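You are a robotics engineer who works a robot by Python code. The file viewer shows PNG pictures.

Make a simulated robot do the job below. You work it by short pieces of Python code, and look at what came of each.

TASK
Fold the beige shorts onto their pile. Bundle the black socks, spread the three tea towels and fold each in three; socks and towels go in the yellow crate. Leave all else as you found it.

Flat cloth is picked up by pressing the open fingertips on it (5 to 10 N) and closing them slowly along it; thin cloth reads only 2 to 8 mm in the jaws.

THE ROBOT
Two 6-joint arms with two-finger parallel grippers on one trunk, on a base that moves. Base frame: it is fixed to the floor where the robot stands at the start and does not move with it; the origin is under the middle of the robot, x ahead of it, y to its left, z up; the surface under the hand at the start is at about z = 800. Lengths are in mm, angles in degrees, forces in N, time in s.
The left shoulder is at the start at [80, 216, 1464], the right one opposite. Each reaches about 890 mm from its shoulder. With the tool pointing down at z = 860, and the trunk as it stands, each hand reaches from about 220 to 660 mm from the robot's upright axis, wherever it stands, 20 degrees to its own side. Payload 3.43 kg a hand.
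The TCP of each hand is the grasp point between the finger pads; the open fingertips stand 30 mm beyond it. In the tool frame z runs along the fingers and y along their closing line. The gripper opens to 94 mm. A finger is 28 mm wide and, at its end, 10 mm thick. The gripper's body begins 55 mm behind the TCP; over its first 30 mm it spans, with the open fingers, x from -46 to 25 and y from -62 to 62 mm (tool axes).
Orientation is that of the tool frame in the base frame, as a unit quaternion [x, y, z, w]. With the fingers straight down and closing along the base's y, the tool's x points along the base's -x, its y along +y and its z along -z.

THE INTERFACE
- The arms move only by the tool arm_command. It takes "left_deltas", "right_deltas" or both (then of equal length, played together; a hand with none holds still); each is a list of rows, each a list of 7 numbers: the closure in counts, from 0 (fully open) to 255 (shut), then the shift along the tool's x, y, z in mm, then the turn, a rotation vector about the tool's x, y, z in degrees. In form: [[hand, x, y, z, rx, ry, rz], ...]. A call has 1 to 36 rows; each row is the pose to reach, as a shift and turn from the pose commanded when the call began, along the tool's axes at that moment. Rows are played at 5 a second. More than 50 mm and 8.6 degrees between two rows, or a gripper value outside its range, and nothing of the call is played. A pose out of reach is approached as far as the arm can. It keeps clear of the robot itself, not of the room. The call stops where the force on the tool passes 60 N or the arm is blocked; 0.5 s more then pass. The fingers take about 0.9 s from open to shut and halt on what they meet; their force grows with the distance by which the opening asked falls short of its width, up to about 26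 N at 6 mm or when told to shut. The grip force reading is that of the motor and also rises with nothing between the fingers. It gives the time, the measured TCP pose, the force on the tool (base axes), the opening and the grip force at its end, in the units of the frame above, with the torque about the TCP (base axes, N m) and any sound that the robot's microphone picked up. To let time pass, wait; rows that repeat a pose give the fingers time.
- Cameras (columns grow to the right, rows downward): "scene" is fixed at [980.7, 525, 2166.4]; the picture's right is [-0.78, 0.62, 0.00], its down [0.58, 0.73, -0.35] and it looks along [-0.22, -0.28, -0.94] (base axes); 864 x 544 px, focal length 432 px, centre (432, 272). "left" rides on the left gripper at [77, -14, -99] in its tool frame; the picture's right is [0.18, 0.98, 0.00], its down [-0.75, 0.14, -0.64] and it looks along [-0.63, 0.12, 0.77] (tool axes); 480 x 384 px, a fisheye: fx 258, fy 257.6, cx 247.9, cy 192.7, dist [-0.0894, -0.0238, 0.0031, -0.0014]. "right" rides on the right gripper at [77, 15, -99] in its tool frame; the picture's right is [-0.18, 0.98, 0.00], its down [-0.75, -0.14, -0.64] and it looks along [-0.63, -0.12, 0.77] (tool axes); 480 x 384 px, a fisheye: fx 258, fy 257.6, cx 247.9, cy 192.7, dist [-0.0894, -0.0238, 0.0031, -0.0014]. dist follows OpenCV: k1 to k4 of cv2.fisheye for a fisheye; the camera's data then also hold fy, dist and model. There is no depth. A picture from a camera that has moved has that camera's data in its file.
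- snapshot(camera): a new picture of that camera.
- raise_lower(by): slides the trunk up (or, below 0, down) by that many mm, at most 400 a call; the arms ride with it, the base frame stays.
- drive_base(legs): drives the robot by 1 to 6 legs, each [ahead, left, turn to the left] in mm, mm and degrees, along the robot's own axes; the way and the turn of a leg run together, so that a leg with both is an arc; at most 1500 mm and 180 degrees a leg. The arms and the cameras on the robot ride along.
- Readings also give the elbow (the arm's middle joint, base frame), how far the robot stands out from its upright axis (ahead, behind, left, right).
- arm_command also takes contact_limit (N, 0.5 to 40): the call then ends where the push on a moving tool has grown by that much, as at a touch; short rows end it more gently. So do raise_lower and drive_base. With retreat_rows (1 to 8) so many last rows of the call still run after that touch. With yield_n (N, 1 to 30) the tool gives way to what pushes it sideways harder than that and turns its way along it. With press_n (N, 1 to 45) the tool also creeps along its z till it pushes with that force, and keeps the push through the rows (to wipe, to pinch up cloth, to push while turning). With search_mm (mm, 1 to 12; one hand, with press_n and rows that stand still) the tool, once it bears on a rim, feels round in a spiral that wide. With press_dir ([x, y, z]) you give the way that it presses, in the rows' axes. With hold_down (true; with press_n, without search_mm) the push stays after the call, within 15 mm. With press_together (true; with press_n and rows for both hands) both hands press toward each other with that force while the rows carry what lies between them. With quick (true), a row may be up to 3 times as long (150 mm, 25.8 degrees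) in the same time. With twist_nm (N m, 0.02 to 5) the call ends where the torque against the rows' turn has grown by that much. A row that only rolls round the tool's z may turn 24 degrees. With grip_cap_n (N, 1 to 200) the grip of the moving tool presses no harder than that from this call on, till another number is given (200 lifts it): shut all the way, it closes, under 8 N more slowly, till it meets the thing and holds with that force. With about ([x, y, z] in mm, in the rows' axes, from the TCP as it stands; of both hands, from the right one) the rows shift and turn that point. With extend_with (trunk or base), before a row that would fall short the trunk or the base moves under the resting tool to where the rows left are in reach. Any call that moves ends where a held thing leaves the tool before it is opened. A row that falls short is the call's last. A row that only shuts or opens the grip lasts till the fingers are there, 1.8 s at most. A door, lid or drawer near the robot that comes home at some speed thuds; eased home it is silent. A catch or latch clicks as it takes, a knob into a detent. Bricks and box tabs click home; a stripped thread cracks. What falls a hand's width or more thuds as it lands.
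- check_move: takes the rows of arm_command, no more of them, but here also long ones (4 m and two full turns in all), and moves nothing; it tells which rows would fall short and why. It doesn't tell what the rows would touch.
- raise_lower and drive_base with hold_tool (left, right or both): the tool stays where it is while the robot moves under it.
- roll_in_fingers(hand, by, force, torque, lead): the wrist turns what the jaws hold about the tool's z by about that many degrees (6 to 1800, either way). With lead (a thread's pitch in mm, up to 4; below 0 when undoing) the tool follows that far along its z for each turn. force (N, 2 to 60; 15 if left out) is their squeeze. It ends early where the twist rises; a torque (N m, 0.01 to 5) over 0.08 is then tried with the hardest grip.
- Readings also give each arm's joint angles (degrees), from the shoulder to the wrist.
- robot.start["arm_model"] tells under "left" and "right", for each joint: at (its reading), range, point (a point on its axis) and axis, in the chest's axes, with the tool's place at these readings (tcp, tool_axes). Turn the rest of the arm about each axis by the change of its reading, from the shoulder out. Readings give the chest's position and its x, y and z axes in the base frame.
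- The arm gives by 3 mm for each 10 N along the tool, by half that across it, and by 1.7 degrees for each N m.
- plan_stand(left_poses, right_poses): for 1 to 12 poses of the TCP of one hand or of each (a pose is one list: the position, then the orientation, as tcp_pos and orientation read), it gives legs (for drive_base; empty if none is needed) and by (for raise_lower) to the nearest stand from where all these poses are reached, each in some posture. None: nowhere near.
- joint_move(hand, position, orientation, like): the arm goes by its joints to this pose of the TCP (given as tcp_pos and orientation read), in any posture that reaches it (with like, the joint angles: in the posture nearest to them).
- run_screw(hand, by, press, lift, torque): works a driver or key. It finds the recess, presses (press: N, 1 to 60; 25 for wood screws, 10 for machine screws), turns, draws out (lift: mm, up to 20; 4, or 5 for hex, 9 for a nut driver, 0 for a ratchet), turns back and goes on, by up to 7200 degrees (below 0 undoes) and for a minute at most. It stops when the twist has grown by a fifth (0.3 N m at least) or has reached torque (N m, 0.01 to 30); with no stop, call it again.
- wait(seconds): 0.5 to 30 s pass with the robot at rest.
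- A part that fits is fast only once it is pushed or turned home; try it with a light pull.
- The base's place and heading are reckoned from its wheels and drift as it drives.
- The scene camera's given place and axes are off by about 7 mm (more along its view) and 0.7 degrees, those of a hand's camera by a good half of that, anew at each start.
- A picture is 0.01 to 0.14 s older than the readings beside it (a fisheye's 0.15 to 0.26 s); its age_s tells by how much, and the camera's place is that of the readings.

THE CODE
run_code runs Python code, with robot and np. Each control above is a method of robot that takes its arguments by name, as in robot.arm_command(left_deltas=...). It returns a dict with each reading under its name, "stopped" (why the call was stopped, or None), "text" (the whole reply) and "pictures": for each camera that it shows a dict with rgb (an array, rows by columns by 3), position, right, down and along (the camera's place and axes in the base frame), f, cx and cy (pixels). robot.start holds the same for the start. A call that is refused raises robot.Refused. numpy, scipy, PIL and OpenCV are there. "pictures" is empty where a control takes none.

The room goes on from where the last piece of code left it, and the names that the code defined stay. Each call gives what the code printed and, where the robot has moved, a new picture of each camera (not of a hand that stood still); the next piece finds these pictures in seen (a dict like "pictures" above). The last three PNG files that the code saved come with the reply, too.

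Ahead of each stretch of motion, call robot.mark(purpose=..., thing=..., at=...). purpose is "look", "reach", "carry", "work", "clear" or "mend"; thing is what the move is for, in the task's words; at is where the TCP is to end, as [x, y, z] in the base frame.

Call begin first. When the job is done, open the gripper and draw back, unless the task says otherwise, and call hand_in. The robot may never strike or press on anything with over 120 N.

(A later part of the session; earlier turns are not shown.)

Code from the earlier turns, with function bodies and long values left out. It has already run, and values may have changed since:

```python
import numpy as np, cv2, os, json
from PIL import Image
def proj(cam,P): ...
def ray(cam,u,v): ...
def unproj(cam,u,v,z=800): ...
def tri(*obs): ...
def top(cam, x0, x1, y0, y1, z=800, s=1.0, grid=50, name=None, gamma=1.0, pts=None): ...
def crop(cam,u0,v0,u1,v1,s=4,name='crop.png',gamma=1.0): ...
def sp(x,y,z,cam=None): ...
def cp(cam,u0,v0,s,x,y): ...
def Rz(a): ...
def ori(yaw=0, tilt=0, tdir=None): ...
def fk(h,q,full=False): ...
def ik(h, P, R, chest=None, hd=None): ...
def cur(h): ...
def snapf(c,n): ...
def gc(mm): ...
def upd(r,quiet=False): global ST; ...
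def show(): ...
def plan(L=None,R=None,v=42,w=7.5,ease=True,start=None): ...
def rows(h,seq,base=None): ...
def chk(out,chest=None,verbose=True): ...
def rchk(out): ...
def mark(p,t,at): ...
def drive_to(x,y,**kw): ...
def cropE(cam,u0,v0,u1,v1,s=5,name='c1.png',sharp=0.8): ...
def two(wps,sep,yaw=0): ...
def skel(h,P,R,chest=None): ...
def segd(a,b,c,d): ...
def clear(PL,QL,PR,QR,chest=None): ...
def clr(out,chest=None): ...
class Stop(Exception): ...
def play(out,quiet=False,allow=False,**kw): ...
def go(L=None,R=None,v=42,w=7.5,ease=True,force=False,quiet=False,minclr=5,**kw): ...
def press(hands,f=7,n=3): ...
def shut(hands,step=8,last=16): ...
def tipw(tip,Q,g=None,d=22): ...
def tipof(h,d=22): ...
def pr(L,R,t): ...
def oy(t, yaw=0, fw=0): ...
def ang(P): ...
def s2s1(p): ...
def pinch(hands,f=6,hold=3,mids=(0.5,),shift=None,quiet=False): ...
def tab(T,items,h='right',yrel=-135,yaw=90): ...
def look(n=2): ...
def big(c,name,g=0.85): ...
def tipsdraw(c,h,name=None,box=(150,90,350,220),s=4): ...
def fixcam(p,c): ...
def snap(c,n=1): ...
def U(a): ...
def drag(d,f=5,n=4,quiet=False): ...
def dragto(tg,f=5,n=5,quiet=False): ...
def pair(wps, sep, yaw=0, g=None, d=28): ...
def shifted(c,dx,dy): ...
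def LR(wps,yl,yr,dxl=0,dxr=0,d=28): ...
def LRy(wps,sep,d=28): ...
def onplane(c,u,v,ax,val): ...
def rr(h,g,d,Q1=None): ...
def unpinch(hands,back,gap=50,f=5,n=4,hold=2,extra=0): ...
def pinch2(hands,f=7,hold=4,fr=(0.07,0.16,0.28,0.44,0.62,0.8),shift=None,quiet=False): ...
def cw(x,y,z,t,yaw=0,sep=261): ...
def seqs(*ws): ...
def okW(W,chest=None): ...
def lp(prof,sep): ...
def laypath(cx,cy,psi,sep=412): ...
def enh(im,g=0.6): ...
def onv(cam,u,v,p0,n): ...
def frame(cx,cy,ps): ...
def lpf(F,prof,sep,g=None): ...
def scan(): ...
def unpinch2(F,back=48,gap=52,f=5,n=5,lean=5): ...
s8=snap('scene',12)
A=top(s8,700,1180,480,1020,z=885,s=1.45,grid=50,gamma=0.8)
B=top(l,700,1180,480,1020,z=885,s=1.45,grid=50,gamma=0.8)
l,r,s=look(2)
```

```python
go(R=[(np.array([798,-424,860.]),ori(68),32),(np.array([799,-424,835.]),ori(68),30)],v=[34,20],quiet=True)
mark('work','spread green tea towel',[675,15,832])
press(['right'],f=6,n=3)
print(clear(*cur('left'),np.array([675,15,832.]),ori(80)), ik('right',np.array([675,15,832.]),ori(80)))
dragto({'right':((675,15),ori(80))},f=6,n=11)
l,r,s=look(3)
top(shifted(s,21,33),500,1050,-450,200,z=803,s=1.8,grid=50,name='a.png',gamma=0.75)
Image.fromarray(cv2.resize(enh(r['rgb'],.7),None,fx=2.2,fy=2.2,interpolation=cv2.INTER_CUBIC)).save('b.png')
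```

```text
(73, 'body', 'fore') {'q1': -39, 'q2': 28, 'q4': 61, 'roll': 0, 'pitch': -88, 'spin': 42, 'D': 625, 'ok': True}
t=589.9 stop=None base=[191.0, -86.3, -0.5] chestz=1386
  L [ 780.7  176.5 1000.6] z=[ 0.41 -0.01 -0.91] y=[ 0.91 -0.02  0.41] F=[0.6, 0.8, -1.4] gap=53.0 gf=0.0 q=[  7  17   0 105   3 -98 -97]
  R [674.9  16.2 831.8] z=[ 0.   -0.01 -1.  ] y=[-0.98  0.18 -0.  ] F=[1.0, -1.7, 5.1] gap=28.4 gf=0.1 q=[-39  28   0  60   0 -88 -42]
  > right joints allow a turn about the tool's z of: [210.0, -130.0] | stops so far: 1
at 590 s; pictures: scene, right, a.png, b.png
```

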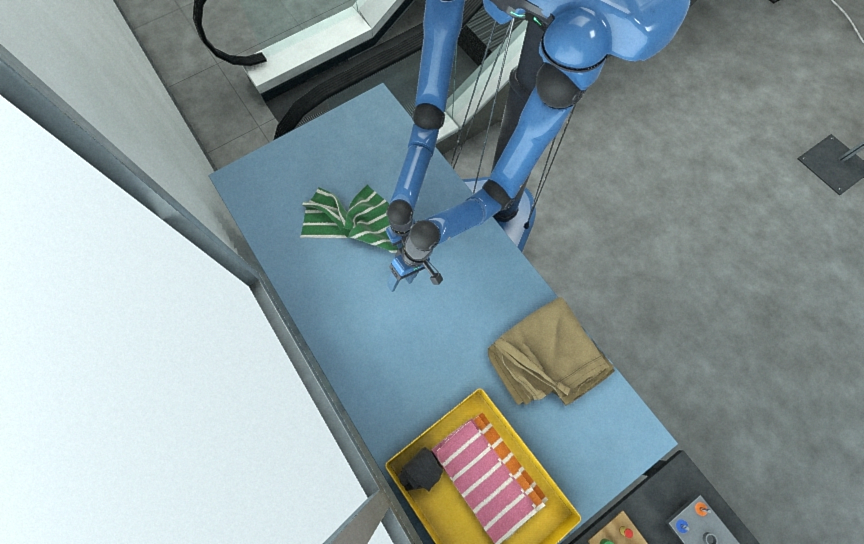

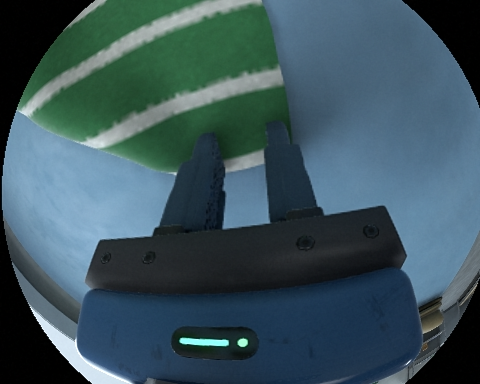

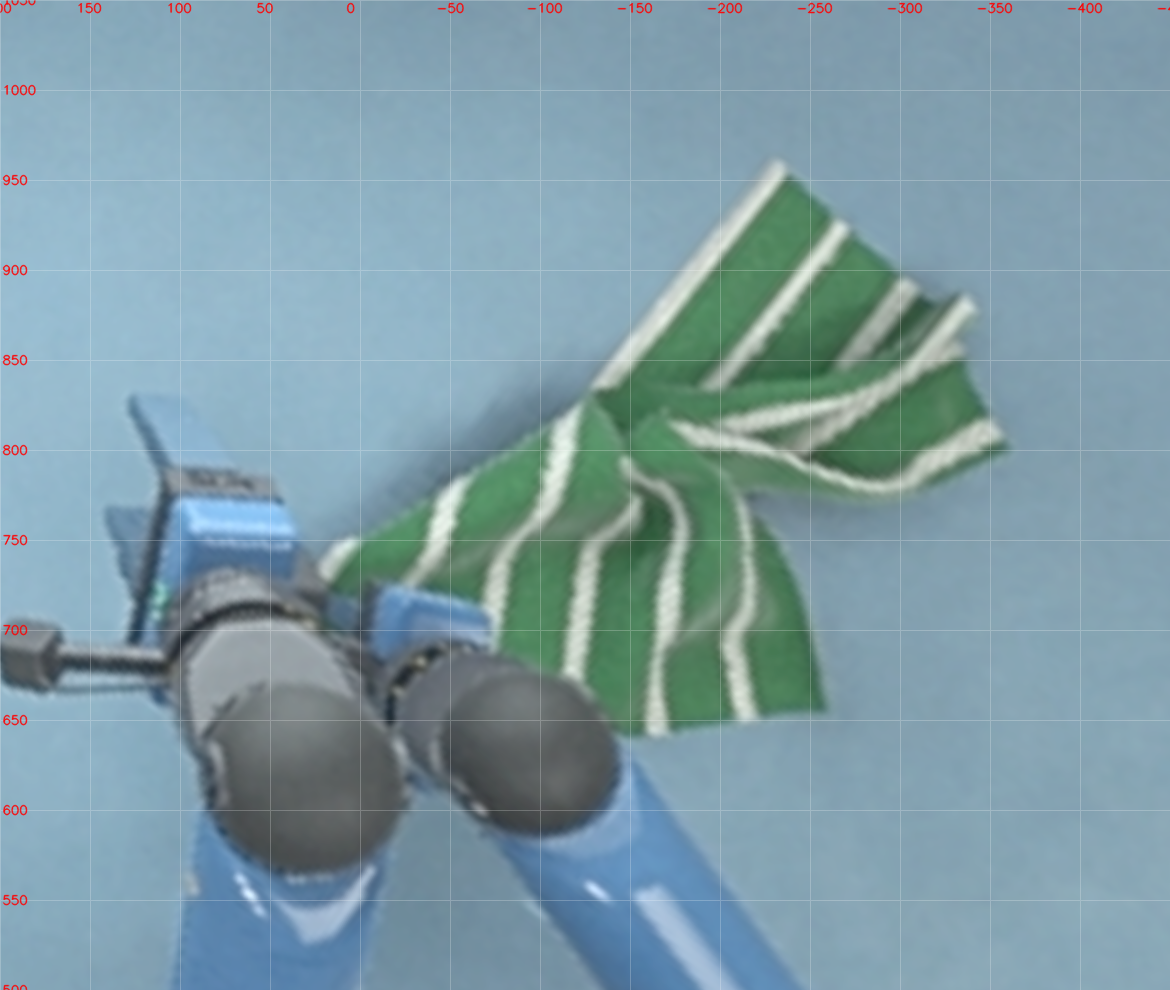

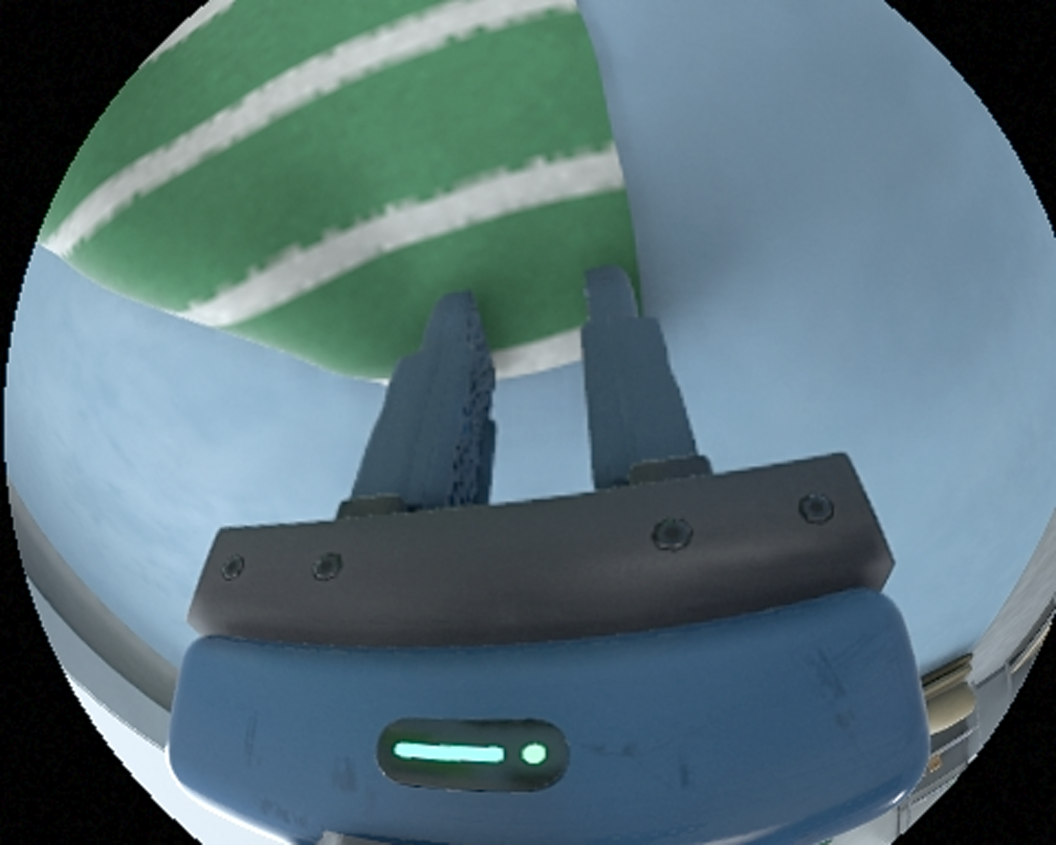

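```python
mark('reach','green tea towel',[689,-239,862])
go(L=[(np.array([770,175,990.]),ori(-91,22,0),53),(np.array([725,125,925.]),ori(-96,9,0),53),(np.array([682,16,866.]),ori(-100),53)],
   R=[(np.array([668,8,872.]),ori(81),36),(np.array([660,-120,890.]),ori(90),53),(np.array([687,-239,866.]),ori(98),53)],v=[30,42,40],quiet=True)
show()
l,r,s=look(2)
Image.fromarray(np.hstack([top(l,610,790,-70,90,z=803,s=4.6,grid=10,gamma=0.7),top(r,610,790,-310,-150,z=803,s=4.6,grid=10,gamma=0.7)])).save('a.png')
```

```text
t=592.9 stop=None base=[191.0, -86.3, -0.5] chestz=1386
  L [681.8  15.8 865.6] z=[-0.  0. -1.] y=[ 0.99 -0.17 -0.  ] F=[-0.2, -0.2, 0.8] gap=53.0 gf=0.0 q=[ -15   11    0   91    0 -102  -85]
  R [ 687.8 -240.5  861.7] z=[ 0.    0.01 -1.  ] y=[-0.99 -0.14 -0.  ] F=[-0.1, 0.0, 1.5] gap=53.4 gf=0.1 q=[  -9   11    0   91    0 -102  -90]
  > left joints allow a turn about the tool's z of: [80.0, -250.0] | right joints allow a turn about the tool's z of: [260.0, -80.0] | stops so far: 1
at 593 s; pictures: scene, right, left, a.png
```

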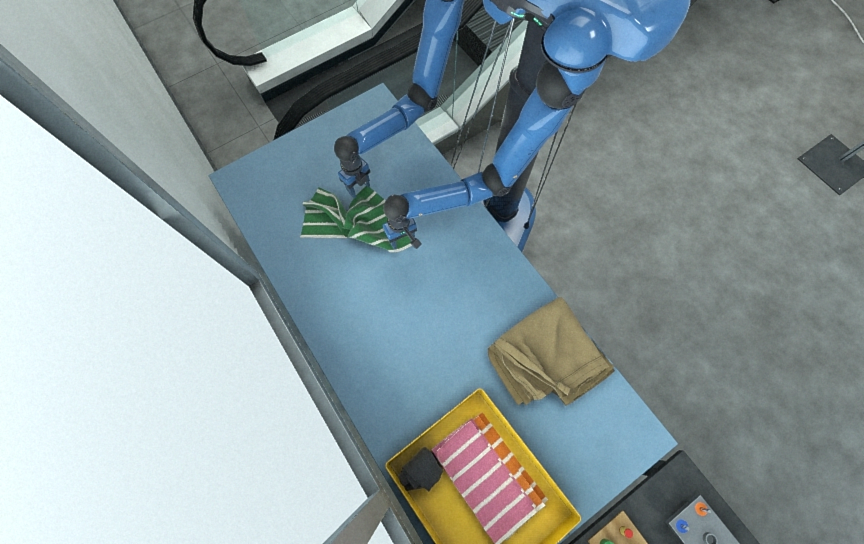

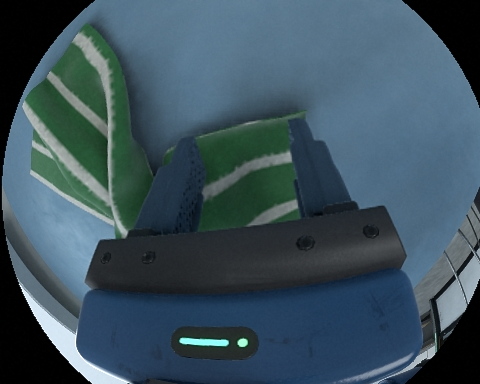

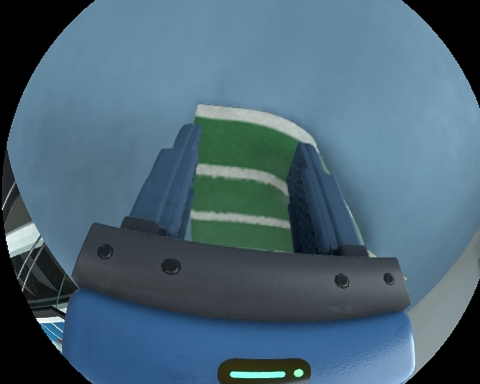

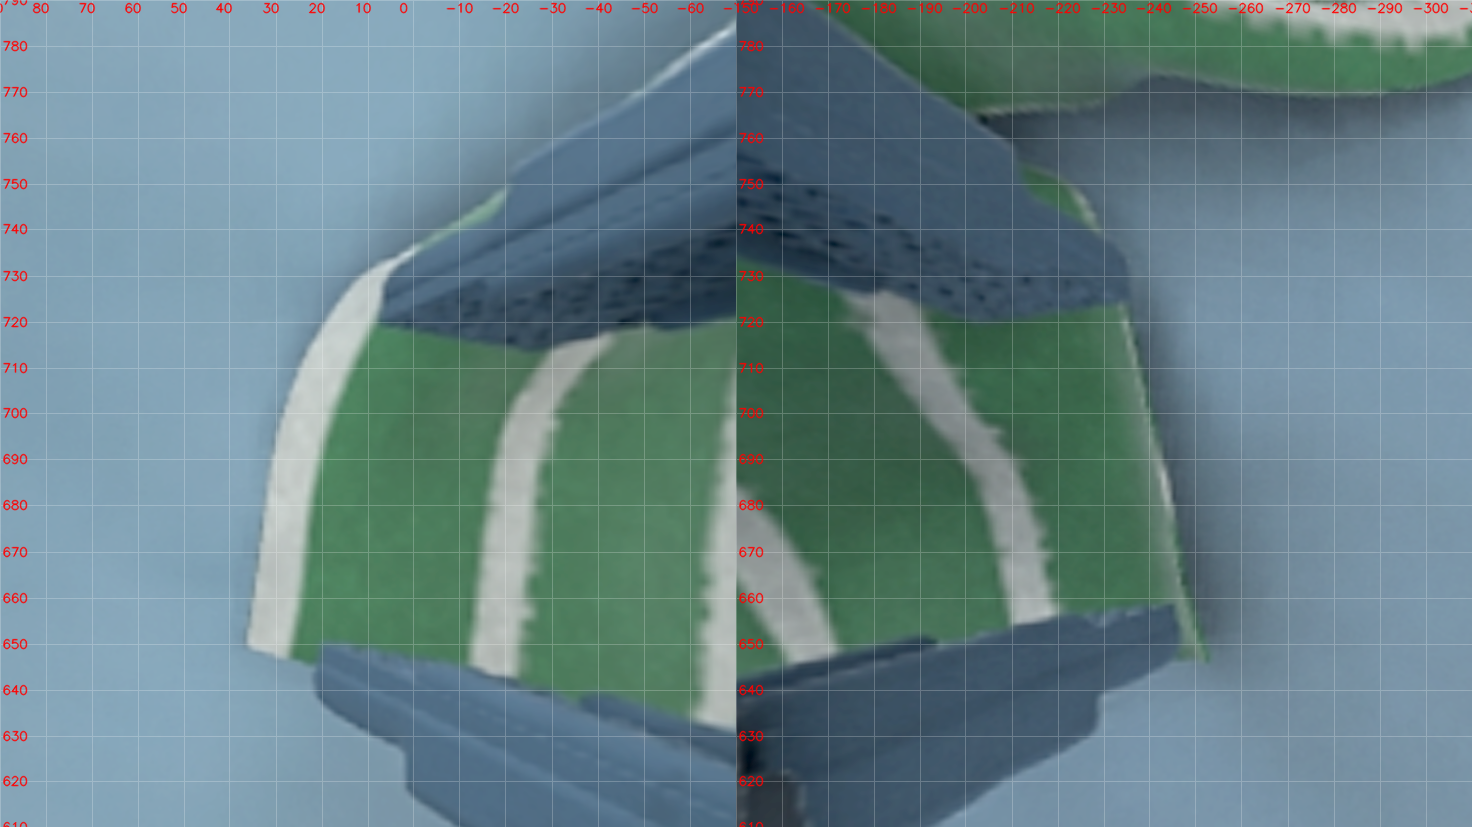

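```python
go(L=[(np.array([683,15.5,835.]),ori(-99.5),53)],R=[(np.array([680,-235.5,835.]),ori(99),53)],v=16,quiet=True)
show()
l,r,s=look(1)
Image.fromarray(np.hstack([top(l,610,790,-70,90,z=803,s=4.6,grid=10,gamma=0.7),top(r,610,790,-310,-150,z=803,s=4.6,grid=10,gamma=0.7)])).save('a.png')
```

```text
t=594.2 stop=None base=[191.0, -86.4, -0.5] chestz=1386
  L [683.9  15.  835.3] z=[-0.  0. -1.] y=[ 0.99 -0.17 -0.  ] F=[-0.3, 1.1, -0.4] gap=53.0 gf=0.1 q=[-15  12   0  86   0 -97 -85]
  R [ 679.9 -235.   834.7] z=[-0.01  0.   -1.  ] y=[-0.99 -0.16  0.01] F=[2.5, 0.1, 1.5] gap=53.4 gf=0.1 q=[-10  10   0  87   0 -98 -90]
  > left joints allow a turn about the tool's z of: [80.0, -250.0] | right joints allow a turn about the tool's z of: [260.0, -80.0] | stops so far: 1
at 594 s; pictures: scene, right, left, a.png
```

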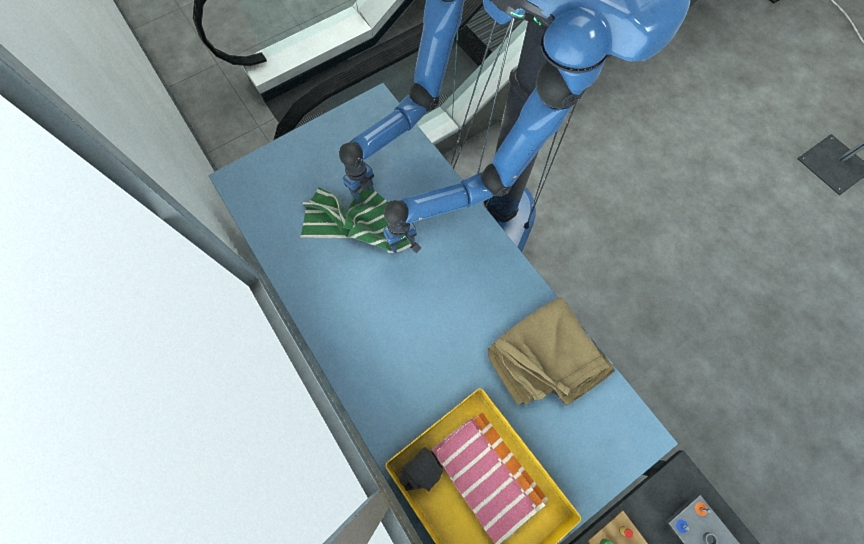

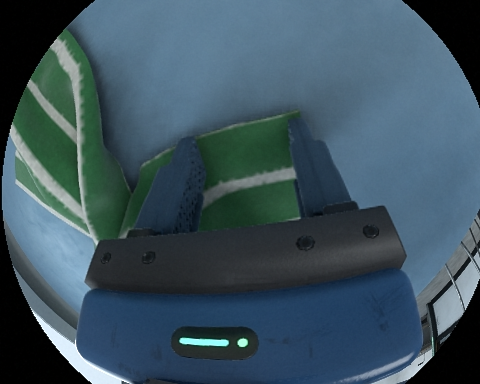

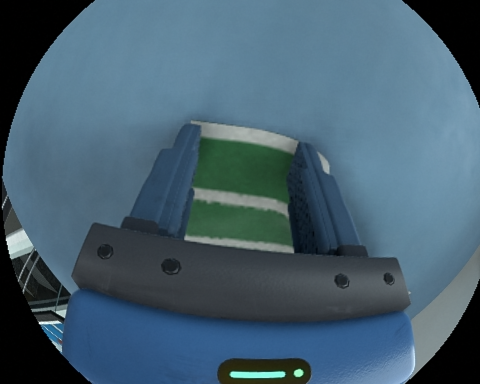

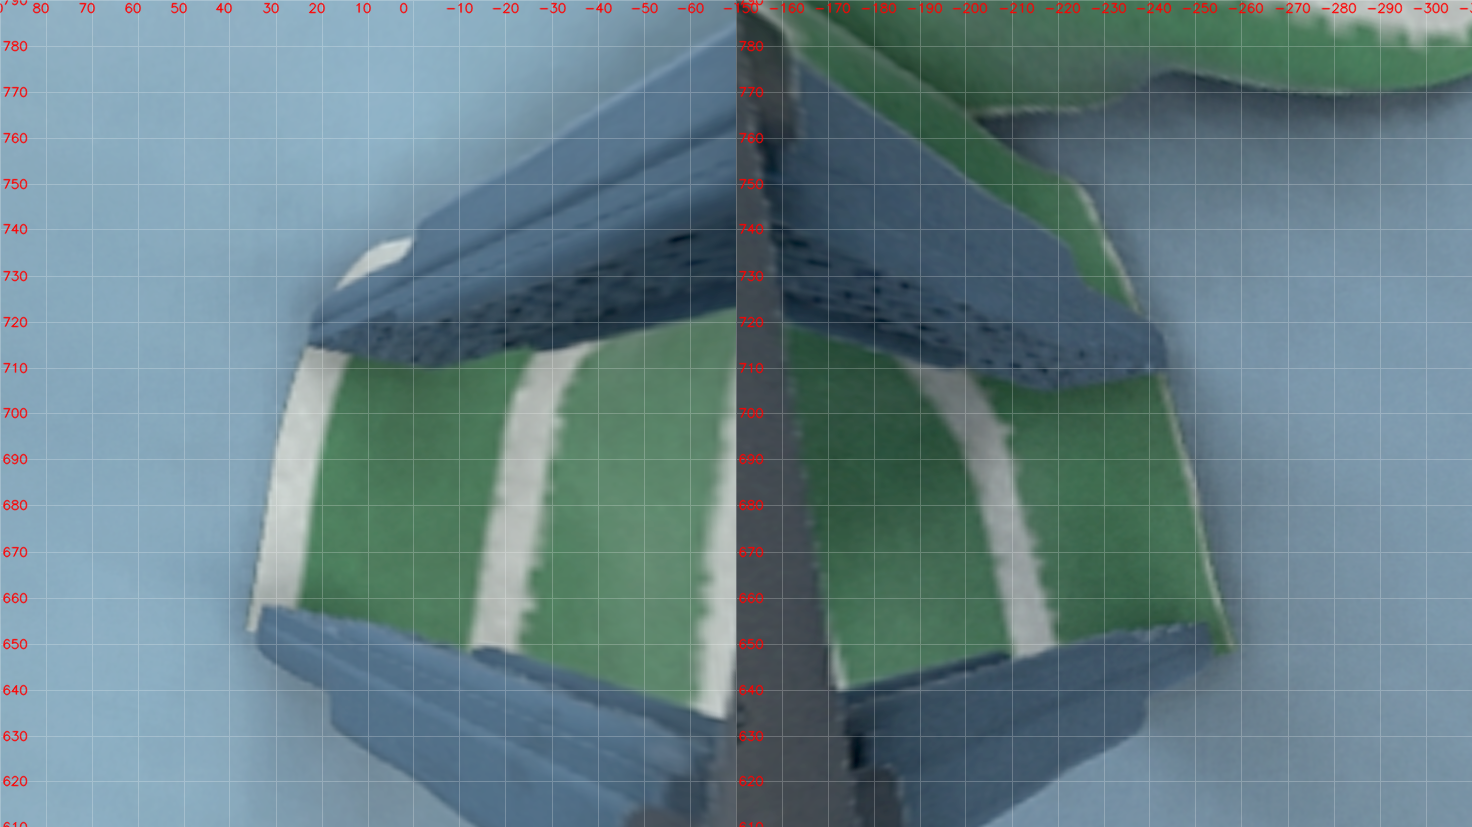

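```python
pinch2(['left','right'],f=7,shift={'left':(0,0),'right':(0,0)})
l,r,s=look(1)
Image.fromarray(np.hstack([cv2.resize(enh(l['rgb'],.8),None,fx=1.7,fy=1.7,interpolation=cv2.INTER_CUBIC),cv2.resize(enh(r['rgb'],.8),None,fx=1.7,fy=1.7,interpolation=cv2.INTER_CUBIC)])).save('b.png')
```

```text
t=607.7 stop=None base=[191.0, -86.4, -0.5] chestz=1386
  L [683.3  14.7 831.7] z=[ 0.01  0.   -1.  ] y=[ 0.99 -0.17  0.01] F=[0.0, 0.4, 6.8] gap=3.0 gf=7.2 q=[-15  11   0  85   0 -96 -85]
  R [ 680.2 -235.   832.7] z=[ 0.01 -0.   -1.  ] y=[-0.99 -0.16 -0.01] F=[0.1, 1.8, 7.0] gap=8.7 gf=14.2 q=[-10  10   0  87   0 -97 -90]
  > left joints allow a turn about the tool's z of: [80.0, -250.0] | right joints allow a turn about the tool's z of: [260.0, -80.0] | stops so far: 1
at 608 s; pictures: scene, right, left, b.png
```

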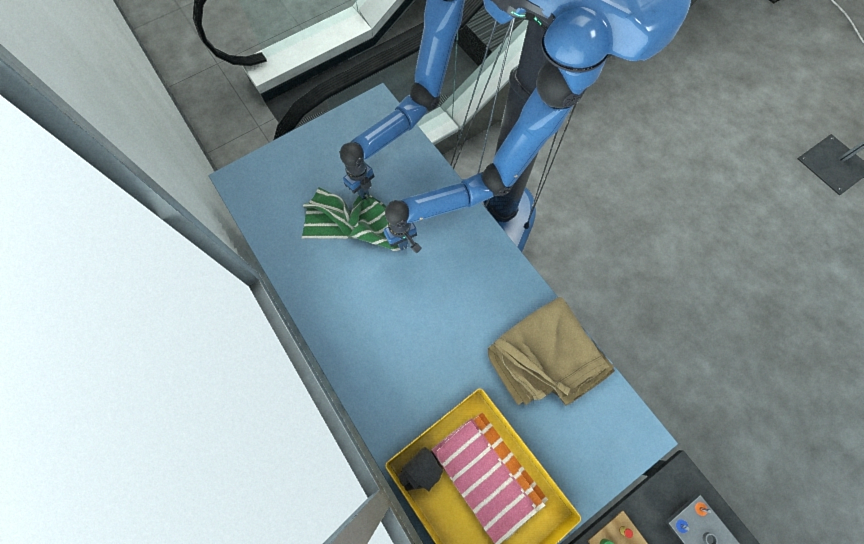

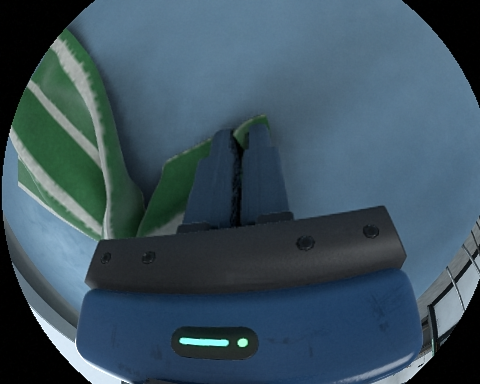

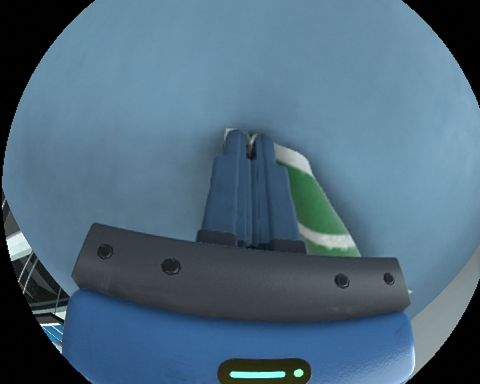

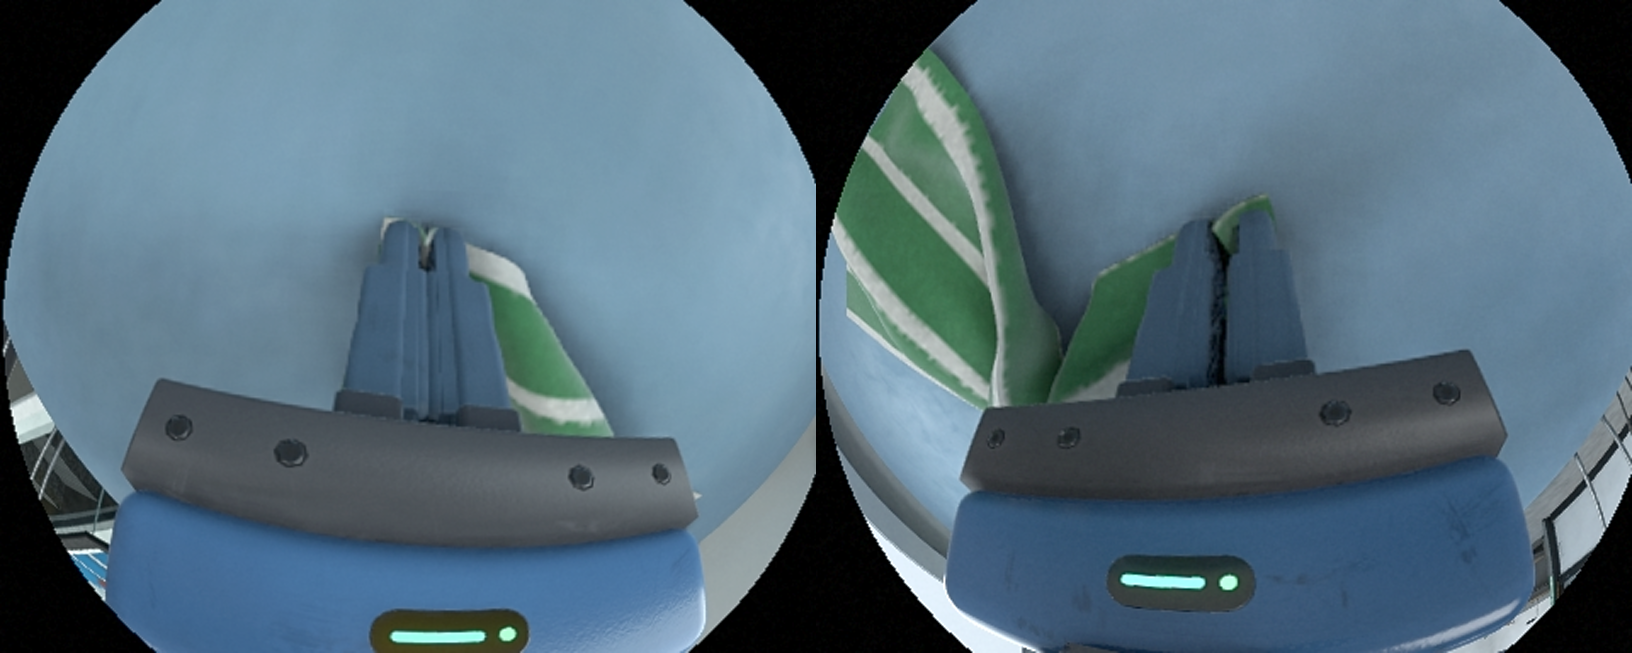

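```python
mark('mend','green tea towel',[680,-235,832])
unpinch(['right'],{'right':(0,0)},gap=52,f=6,n=4,hold=1,extra=1)
r=snap('right',1)
A=cv2.resize(enh(r['rgb'][80:250,110:380],0.6),None,fx=3,fy=3,interpolation=cv2.INTER_CUBIC)
Image.fromarray(A).save('a.png'); show()
```

```text
t=614.9 stop=None base=[191.0, -86.4, -0.5] chestz=1386
  L [683.3  14.7 831.7] z=[ 0.01  0.   -1.  ] y=[ 0.99 -0.17  0.01] F=[-0.3, 0.5, 7.0] gap=3.0 gf=7.0 q=[-15  11   0  85   0 -96 -85]
  R [ 680.5 -234.7  831.8] z=[ 0. -0. -1.] y=[-0.99 -0.16 -0.  ] F=[1.6, -0.2, 6.2] gap=51.8 gf=0.0 q=[-10  10   0  87   0 -97 -90]
  > right joints allow a turn about the tool's z of: [260.0, -80.0] | stops so far: 1
at 615 s; pictures: scene, right, a.png
```

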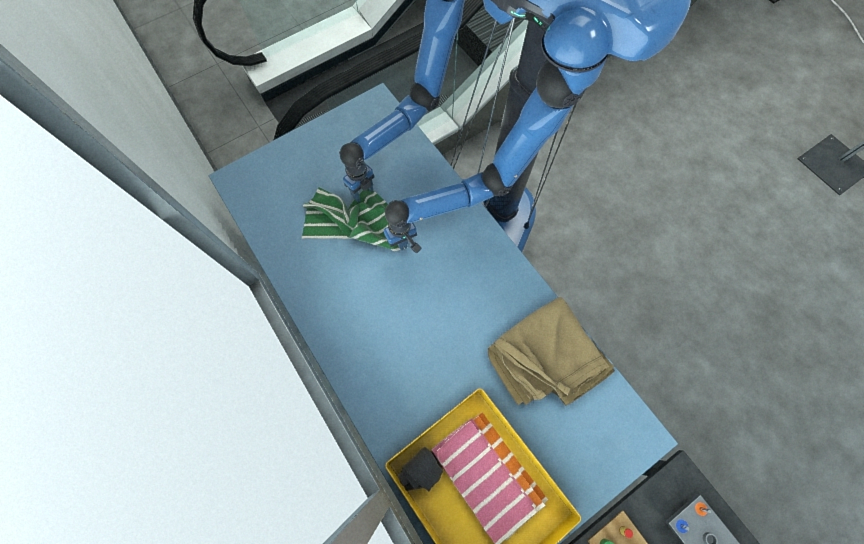

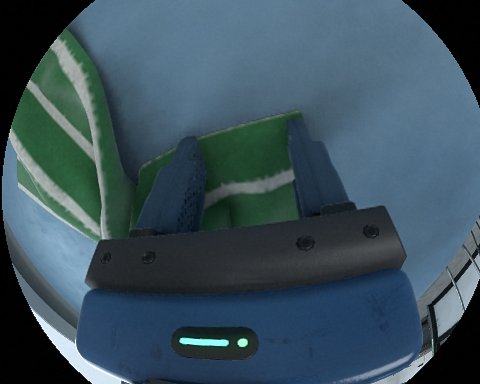

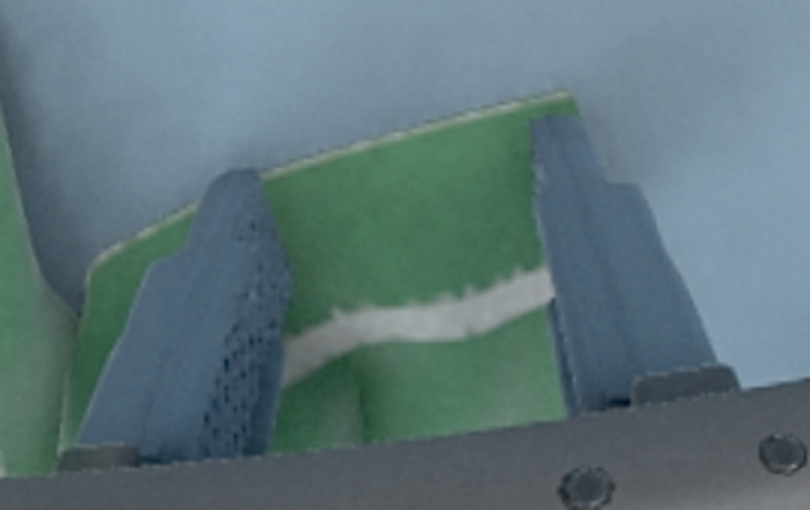

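```python
show()
pinch2(['right'],f=7,hold=1,shift={'right':(-4,0)})
r=snap('right',2)
Image.fromarray(cv2.resize(enh(r['rgb'][80:250,110:380],0.6),None,fx=3.5,fy=3.5,interpolation=cv2.INTER_CUBIC)).save('a.png')
```

```text
t=614.9 stop=None base=[191.0, -86.4, -0.5] chestz=1386
  L [683.3  14.7 831.7] z=[ 0.01  0.   -1.  ] y=[ 0.99 -0.17  0.01] F=[-0.3, 0.5, 7.0] gap=3.0 gf=7.0 q=[-15  11   0  85   0 -96 -85]
  R [ 680.5 -234.7  831.8] z=[ 0. -0. -1.] y=[-0.99 -0.16 -0.  ] F=[1.6, -0.2, 6.2] gap=51.8 gf=0.0 q=[-10  10   0  87   0 -97 -90]
  > right joints allow a turn about the tool's z of: [260.0, -80.0] | stops so far: 1
t=623.3 stop=None base=[191.0, -86.4, -0.5] chestz=1386
  L [683.3  14.7 831.7] z=[ 0.01  0.   -1.  ] y=[ 0.99 -0.17  0.01] F=[-0.2, 0.4, 7.0] gap=3.0 gf=6.8 q=[-15  11   0  85   0 -96 -85]
  R [ 676.4 -235.1  831.9] z=[-0.  0. -1.] y=[-0.99 -0.16 -0.  ] F=[1.3, 0.6, 7.0] gap=2.9 gf=7.2 q=[-10   9   0  88   0 -97 -90]
  > right joints allow a turn about the tool's z of: [260.0, -80.0] | stops so far: 1
at 623 s; pictures: scene, right, a.png
```

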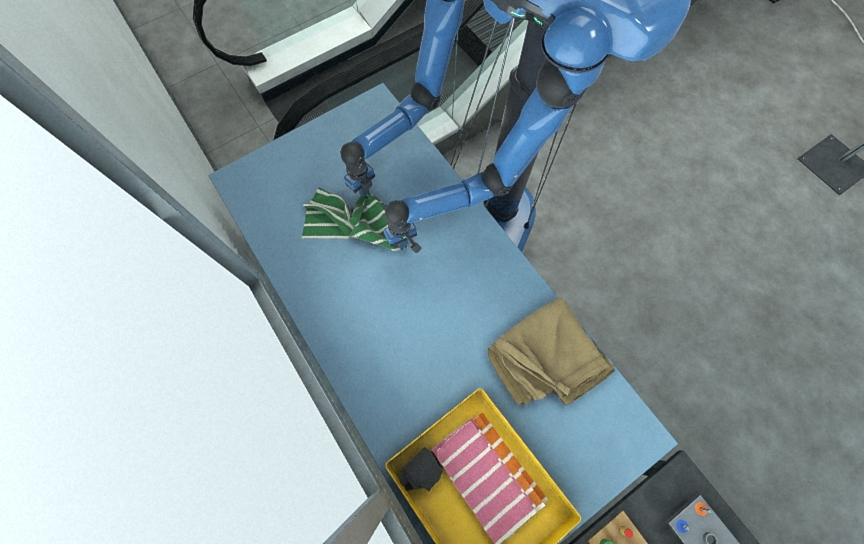

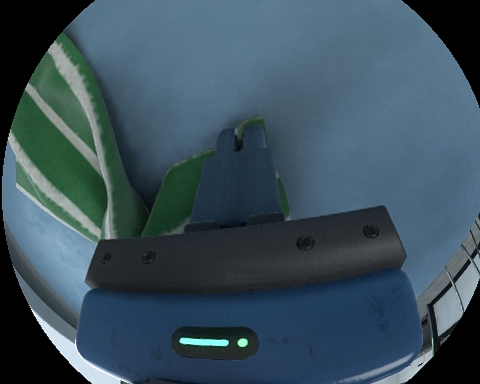

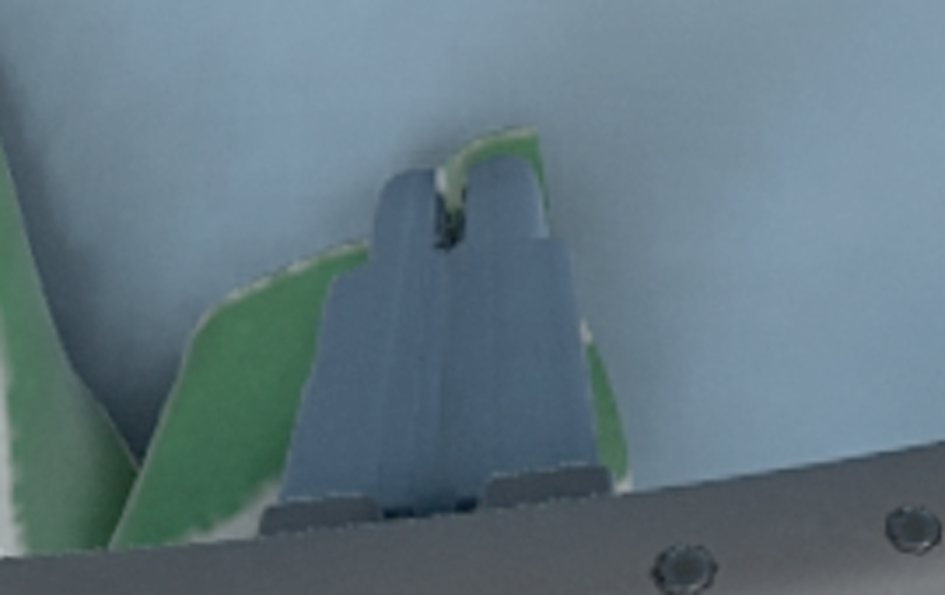

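```python
mark('work','spread green tea towel',[897,-88,1260])
yg=-88
W=pair([(690,-108,862,9,254),(805,-96,1030,33,260),(922,yg,1245,54,262)],262)
go(**W,v=40,quiet=True)
show()
l,r,s=look(1)
Image.fromarray(np.hstack([cv2.resize(enh(l['rgb'],.7),None,fx=1.7,fy=1.7,interpolation=cv2.INTER_CUBIC),cv2.resize(enh(r['rgb'],.7),None,fx=1.7,fy=1.7,interpolation=cv2.INTER_CUBIC)])).save('b.png')
Image.fromarray(cv2.resize(s['rgb'][110:310,230:470],None,fx=4.5,fy=4.5,interpolation=cv2.INTER_CUBIC)).save('a.png')
```

```text
t=627.3 stop=None base=[191.0, -86.4, -0.5] chestz=1386
  L [ 903.    44.6 1256. ] z=[ 0.8   0.   -0.59] y=[ 0.59 -0.    0.8 ] F=[1.9, -0.4, -4.0] gap=2.9 gf=7.3 q=[-10  41   0 105  -8 -93 -84]
  R [ 900.2 -217.3 1257.3] z=[ 0.81 -0.   -0.59] y=[-0.59 -0.01 -0.81] F=[0.2, 3.7, -1.1] gap=2.9 gf=6.8 q=[-11  41   0 105  -9 -93 -84]
  > left joints allow a turn about the tool's z of: [80.0, -250.0] | right joints allow a turn about the tool's z of: [250.0, -80.0] | stops so far: 1
at 628 s; pictures: scene, right, left, b.png, a.png
```

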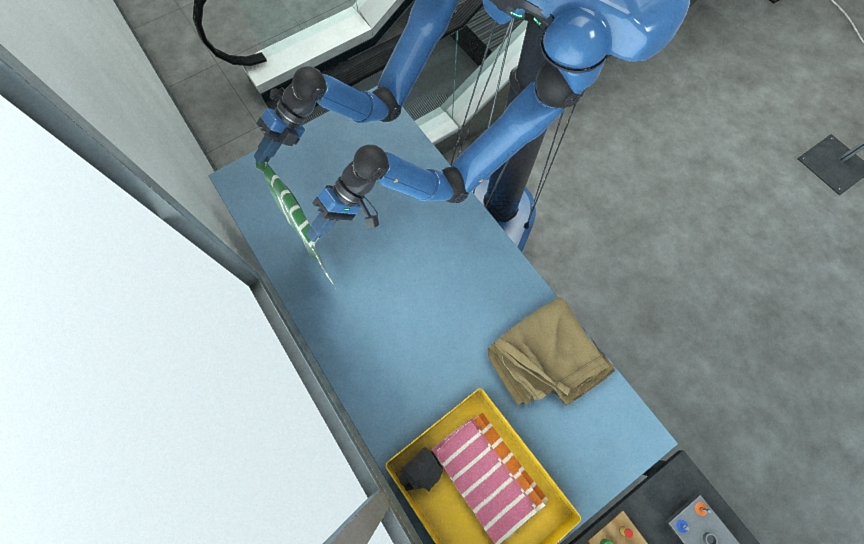

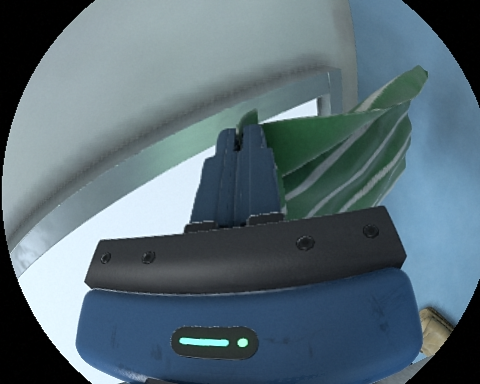

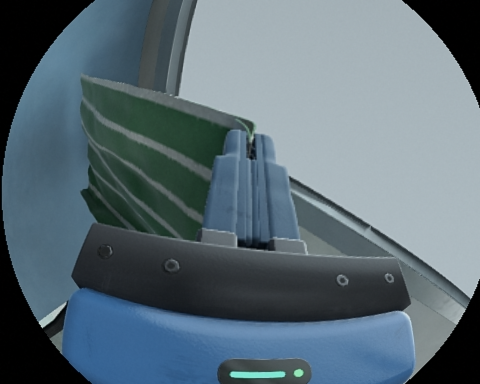

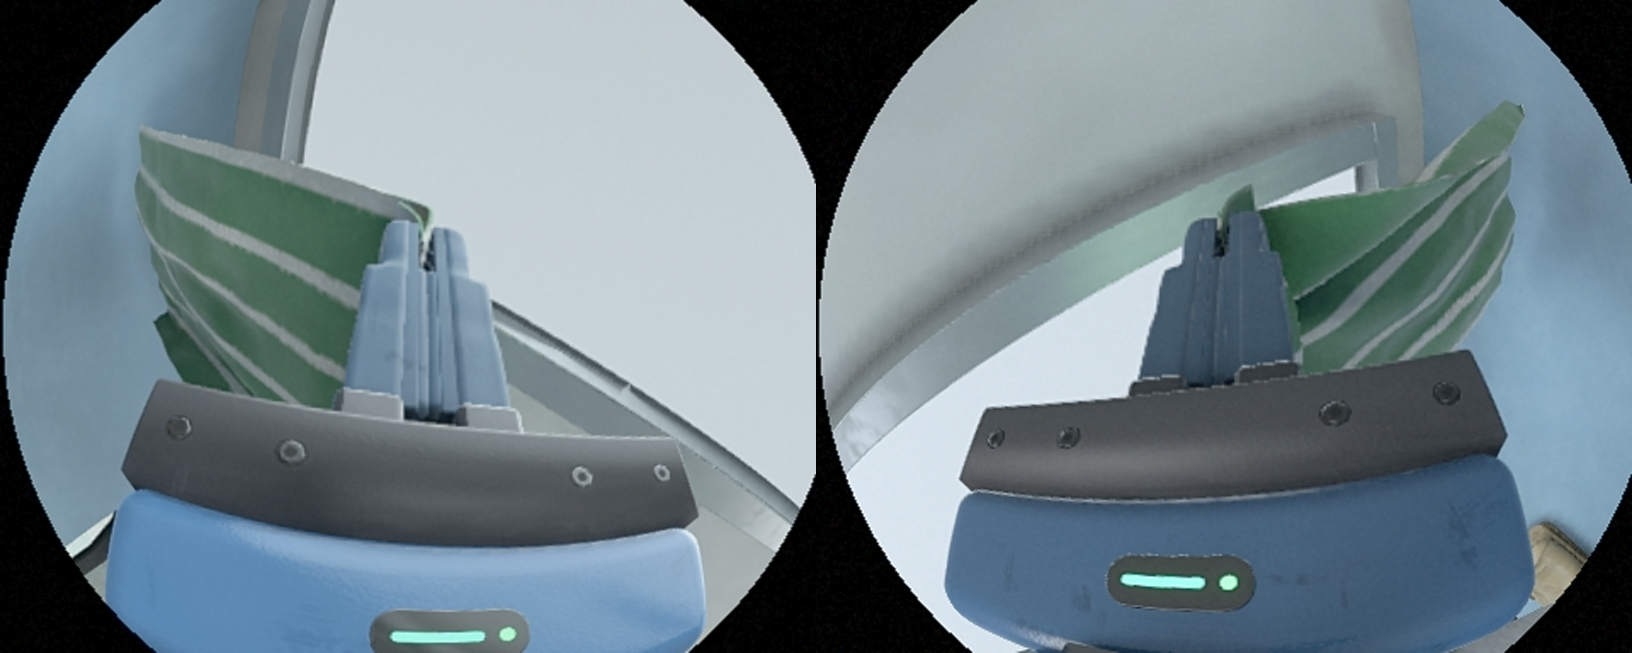

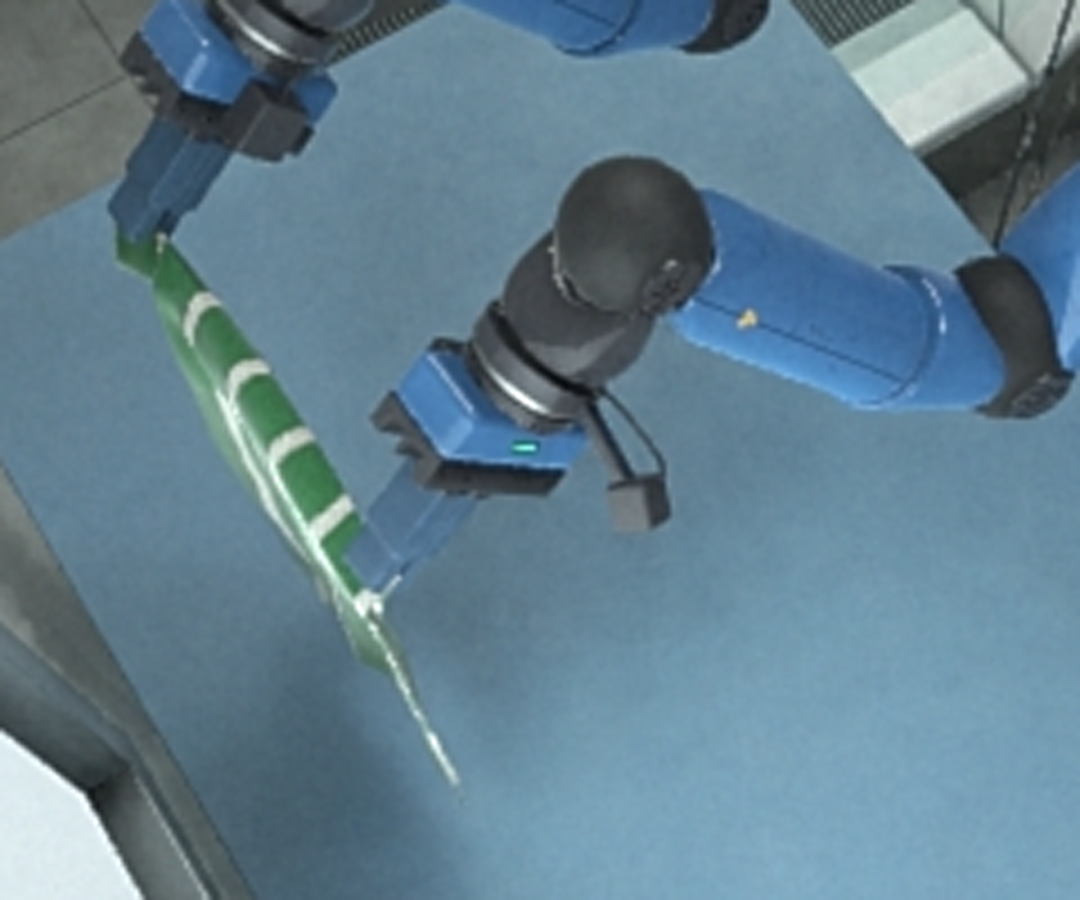

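```python
mark('work','spread green tea towel',[507,yg,870])
W=pair([(915,yg,1220,52),(890,yg,1200,50),(835,yg,1160,46),(675,yg,1005,34),(560,yg,890,14),(507,yg,838,0)],261)
go(**W,v=[22,24,34,40,38,28],quiet=True)
show()
l,r,s=look(2)
top(shifted(s,21,33),380,1000,-350,200,z=803,s=1.7,grid=50,name='a.png',gamma=0.75)
Image.fromarray(np.hstack([cv2.resize(enh(l['rgb'],.7),None,fx=1.7,fy=1.7,interpolation=cv2.INTER_CUBIC),cv2.resize(enh(r['rgb'],.7),None,fx=1.7,fy=1.7,interpolation=cv2.INTER_CUBIC)])).save('b.png')
```

```text
t=632.1 stop=None base=[191.0, -86.4, -0.5] chestz=1386
  L [506.2  40.9 865.7] z=[-0. -0. -1.] y=[ 1.    0.01 -0.  ] F=[0.1, -0.1, 0.0] gap=2.9 gf=7.3 q=[ -20  -16    0  121    0 -104  -70]
  R [ 507.3 -215.7  864. ] z=[ 0.  0. -1.] y=[-1.    0.01  0.  ] F=[1.9, -1.1, 0.5] gap=2.9 gf=7.6 q=[ -20  -16    0  120    0 -104  -69]
  > left joints allow a turn about the tool's z of: [100.0, -240.0] | right joints allow a turn about the tool's z of: [240.0, -100.0] | stops so far: 1
at 632 s; pictures: scene, right, left, a.png, b.png
```

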